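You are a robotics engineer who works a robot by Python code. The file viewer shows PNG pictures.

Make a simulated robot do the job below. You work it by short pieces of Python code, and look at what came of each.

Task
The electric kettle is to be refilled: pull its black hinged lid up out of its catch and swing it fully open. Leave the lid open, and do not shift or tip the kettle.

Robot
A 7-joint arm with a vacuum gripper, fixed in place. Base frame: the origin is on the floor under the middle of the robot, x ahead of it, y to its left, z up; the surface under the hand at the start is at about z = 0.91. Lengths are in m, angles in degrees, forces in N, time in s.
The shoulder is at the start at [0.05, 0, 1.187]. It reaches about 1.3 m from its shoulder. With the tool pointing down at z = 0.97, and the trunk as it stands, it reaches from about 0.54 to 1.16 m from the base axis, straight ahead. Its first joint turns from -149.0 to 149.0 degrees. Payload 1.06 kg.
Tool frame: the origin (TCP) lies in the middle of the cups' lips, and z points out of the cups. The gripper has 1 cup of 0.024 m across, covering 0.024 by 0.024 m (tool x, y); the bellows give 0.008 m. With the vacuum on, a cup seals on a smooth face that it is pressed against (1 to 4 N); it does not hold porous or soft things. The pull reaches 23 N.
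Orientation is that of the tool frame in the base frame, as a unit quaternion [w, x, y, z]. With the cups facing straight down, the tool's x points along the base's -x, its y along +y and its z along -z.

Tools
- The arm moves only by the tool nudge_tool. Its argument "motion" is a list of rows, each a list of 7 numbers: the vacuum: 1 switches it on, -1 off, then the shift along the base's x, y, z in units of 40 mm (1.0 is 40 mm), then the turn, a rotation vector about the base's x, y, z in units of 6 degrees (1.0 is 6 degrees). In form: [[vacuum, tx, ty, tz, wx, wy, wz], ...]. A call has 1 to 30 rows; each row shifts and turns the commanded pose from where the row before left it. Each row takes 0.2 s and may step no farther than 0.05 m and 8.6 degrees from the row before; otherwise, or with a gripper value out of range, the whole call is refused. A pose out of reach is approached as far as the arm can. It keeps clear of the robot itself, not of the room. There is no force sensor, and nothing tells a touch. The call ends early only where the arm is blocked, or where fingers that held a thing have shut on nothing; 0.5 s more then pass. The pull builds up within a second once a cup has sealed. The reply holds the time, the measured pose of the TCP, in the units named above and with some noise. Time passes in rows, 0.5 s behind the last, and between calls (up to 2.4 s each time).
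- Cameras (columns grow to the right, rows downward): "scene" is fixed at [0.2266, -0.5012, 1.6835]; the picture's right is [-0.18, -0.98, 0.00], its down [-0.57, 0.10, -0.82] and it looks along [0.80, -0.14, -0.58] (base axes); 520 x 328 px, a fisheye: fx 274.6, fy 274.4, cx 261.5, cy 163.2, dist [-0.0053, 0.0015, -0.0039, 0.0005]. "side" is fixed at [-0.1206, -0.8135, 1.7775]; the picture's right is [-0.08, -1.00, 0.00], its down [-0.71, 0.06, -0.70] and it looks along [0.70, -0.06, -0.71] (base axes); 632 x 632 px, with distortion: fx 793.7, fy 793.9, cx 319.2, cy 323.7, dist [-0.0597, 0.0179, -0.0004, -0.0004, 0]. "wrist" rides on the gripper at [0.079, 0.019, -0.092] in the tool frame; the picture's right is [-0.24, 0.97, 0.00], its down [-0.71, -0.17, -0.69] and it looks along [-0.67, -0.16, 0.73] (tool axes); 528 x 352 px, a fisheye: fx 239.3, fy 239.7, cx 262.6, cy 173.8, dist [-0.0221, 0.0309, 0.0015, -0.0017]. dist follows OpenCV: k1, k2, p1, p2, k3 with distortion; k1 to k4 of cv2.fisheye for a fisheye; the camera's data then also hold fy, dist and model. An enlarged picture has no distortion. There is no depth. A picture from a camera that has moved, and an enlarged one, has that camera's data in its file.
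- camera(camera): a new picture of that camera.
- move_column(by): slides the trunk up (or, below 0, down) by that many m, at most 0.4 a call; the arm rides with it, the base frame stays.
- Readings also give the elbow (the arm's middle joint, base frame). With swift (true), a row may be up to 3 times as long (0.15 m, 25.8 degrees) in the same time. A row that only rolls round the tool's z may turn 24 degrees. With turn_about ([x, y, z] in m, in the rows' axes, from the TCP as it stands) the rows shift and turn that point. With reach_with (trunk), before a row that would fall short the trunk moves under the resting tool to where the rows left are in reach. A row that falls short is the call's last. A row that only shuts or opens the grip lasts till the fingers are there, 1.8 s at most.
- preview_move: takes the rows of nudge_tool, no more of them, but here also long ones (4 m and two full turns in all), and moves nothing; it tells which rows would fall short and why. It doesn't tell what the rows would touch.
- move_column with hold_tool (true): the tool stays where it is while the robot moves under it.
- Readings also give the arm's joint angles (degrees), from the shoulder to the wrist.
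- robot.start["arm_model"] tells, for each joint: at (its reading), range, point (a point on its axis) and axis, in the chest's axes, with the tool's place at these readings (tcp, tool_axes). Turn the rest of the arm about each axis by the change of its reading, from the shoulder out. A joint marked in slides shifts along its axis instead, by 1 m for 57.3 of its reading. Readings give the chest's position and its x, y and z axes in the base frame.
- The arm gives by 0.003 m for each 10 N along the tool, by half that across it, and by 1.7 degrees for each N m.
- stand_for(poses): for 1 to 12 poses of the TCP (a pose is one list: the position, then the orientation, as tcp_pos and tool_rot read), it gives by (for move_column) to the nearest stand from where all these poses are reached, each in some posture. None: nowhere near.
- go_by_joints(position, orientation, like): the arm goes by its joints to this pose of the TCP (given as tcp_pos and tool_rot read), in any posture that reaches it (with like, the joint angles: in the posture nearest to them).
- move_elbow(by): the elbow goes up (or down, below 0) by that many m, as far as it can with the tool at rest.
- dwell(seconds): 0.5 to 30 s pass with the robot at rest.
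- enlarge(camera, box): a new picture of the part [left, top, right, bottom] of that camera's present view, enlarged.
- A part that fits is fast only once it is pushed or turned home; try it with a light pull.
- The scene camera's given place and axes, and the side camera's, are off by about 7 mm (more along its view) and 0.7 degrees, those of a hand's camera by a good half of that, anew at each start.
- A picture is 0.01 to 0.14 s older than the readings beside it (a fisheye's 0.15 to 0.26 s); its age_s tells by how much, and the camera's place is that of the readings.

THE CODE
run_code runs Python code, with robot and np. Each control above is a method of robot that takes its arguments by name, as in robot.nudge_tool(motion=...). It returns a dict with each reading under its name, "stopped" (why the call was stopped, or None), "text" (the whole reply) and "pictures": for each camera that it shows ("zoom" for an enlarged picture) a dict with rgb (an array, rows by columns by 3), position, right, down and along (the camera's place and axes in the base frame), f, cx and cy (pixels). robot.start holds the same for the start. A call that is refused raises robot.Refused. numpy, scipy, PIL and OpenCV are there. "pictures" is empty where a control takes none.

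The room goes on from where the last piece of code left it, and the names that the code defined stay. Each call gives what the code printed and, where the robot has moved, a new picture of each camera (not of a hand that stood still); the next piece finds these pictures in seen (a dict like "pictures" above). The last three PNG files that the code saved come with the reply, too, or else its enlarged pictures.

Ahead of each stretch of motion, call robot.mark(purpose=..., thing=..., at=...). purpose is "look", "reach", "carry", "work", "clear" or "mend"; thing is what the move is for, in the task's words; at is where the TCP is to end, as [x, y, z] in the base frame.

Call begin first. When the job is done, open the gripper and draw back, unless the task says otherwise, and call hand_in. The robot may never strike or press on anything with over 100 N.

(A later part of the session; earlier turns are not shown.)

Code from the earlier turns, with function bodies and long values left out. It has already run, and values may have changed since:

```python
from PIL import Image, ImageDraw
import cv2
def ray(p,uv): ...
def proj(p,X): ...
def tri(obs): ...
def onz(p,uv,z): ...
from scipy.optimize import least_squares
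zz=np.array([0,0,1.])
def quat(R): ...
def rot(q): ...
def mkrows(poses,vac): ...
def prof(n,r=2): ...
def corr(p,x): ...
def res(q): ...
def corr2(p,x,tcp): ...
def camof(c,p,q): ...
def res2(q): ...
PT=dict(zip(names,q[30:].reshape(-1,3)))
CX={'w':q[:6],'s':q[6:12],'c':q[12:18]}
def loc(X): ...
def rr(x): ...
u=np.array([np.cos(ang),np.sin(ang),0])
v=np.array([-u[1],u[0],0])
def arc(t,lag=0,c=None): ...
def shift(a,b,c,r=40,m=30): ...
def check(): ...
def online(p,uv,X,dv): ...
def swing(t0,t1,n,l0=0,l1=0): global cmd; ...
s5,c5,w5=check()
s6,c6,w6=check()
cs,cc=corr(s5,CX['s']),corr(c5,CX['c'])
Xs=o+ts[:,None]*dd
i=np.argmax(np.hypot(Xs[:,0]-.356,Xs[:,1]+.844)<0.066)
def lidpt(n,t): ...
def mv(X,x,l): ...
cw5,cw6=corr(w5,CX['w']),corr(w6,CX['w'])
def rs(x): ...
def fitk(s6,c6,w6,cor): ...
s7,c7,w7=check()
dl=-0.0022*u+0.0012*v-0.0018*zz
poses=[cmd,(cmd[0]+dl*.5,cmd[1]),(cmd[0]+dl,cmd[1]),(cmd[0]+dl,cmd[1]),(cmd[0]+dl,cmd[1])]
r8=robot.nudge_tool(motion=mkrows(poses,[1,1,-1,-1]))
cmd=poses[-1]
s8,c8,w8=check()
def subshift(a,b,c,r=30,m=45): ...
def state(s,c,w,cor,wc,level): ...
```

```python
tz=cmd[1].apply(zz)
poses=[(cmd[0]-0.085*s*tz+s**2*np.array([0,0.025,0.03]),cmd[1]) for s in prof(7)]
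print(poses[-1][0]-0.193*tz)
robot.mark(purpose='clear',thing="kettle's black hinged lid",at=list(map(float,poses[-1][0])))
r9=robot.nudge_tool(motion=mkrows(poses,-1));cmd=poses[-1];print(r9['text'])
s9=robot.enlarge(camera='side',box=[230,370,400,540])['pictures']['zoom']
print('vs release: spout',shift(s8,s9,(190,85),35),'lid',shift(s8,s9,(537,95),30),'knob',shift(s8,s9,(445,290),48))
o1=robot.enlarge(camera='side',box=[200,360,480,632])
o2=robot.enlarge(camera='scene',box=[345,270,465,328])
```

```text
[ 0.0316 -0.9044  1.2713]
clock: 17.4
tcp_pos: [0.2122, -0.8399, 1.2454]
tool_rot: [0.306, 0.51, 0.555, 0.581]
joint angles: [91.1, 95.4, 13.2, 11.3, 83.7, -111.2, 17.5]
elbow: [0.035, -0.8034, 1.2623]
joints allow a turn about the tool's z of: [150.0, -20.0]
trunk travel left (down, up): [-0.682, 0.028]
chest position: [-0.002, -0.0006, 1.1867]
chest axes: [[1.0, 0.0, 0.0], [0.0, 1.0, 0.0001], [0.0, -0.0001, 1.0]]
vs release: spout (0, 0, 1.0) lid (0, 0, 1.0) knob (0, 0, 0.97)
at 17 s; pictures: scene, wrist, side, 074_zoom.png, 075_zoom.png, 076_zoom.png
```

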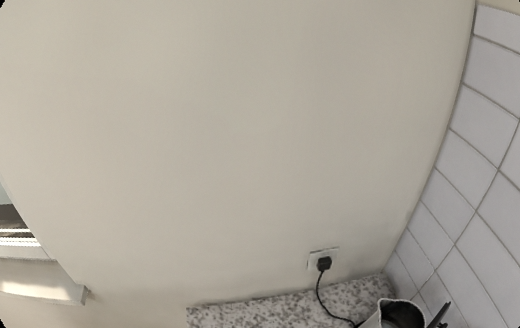

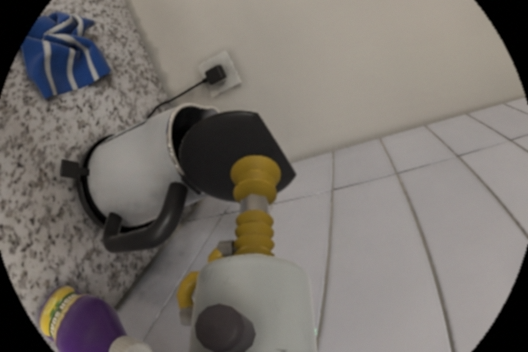

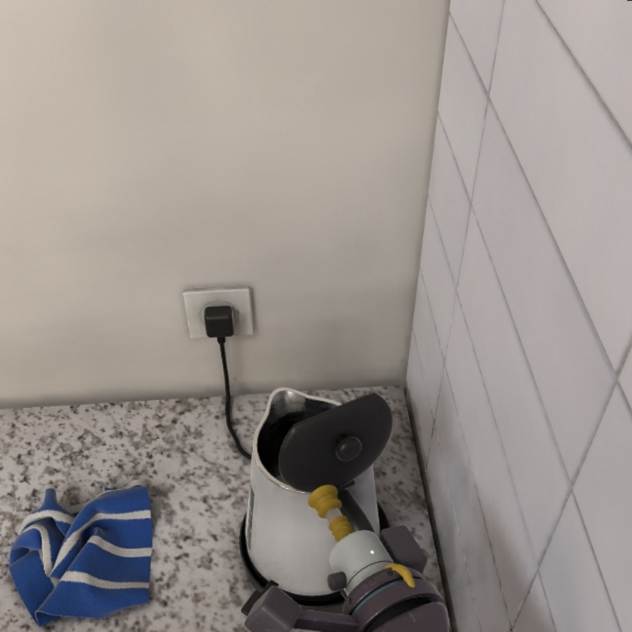

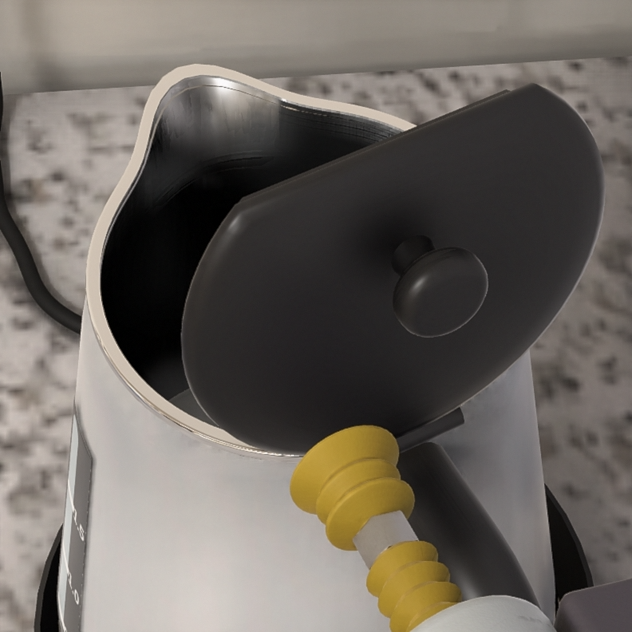

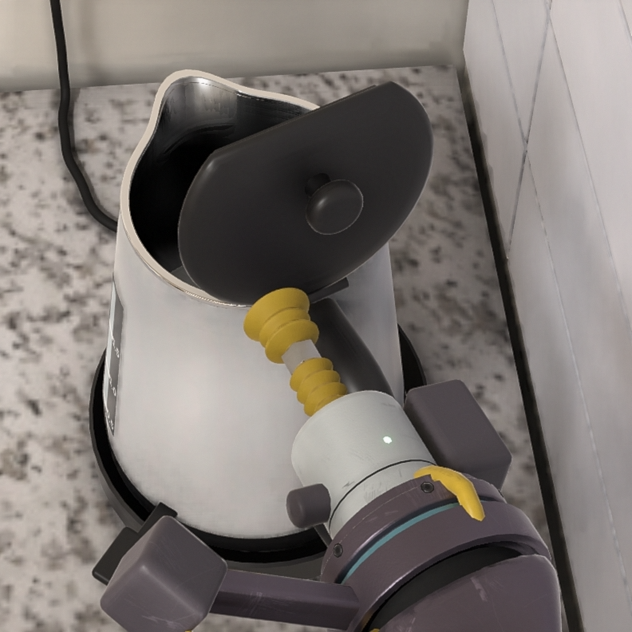

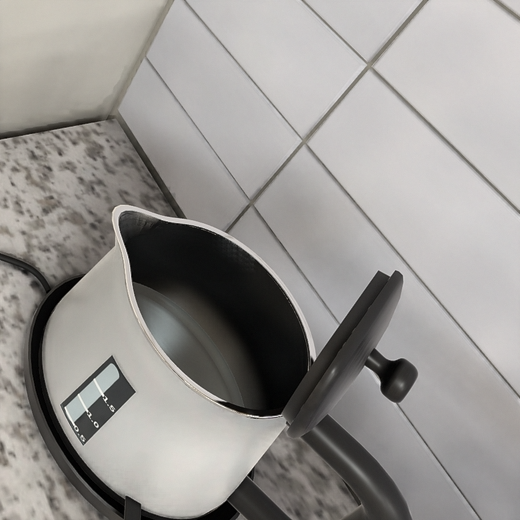

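```python
o3=robot.enlarge(camera='wrist',box=[30,250,190,352])['pictures']['zoom']
x,y=proj(corr(o3,CX['w']),PT['cap'])[0];print(x,y)
im=Image.fromarray(o3['rgb']);ImageDraw.Draw(im).ellipse([x-4,y-4,x+4,y+4],fill='red');im.save('bottle.png')
```

```text
398.24869283132165 226.4103108237389
at 17 s; pictures: bottle.png
```

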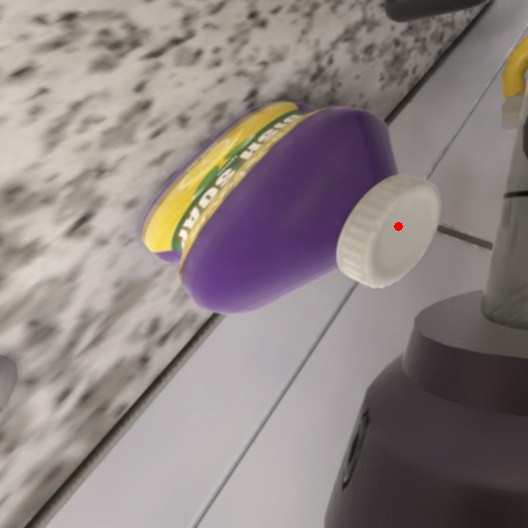

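Request:
hand_in()

```text
Handed in.
```

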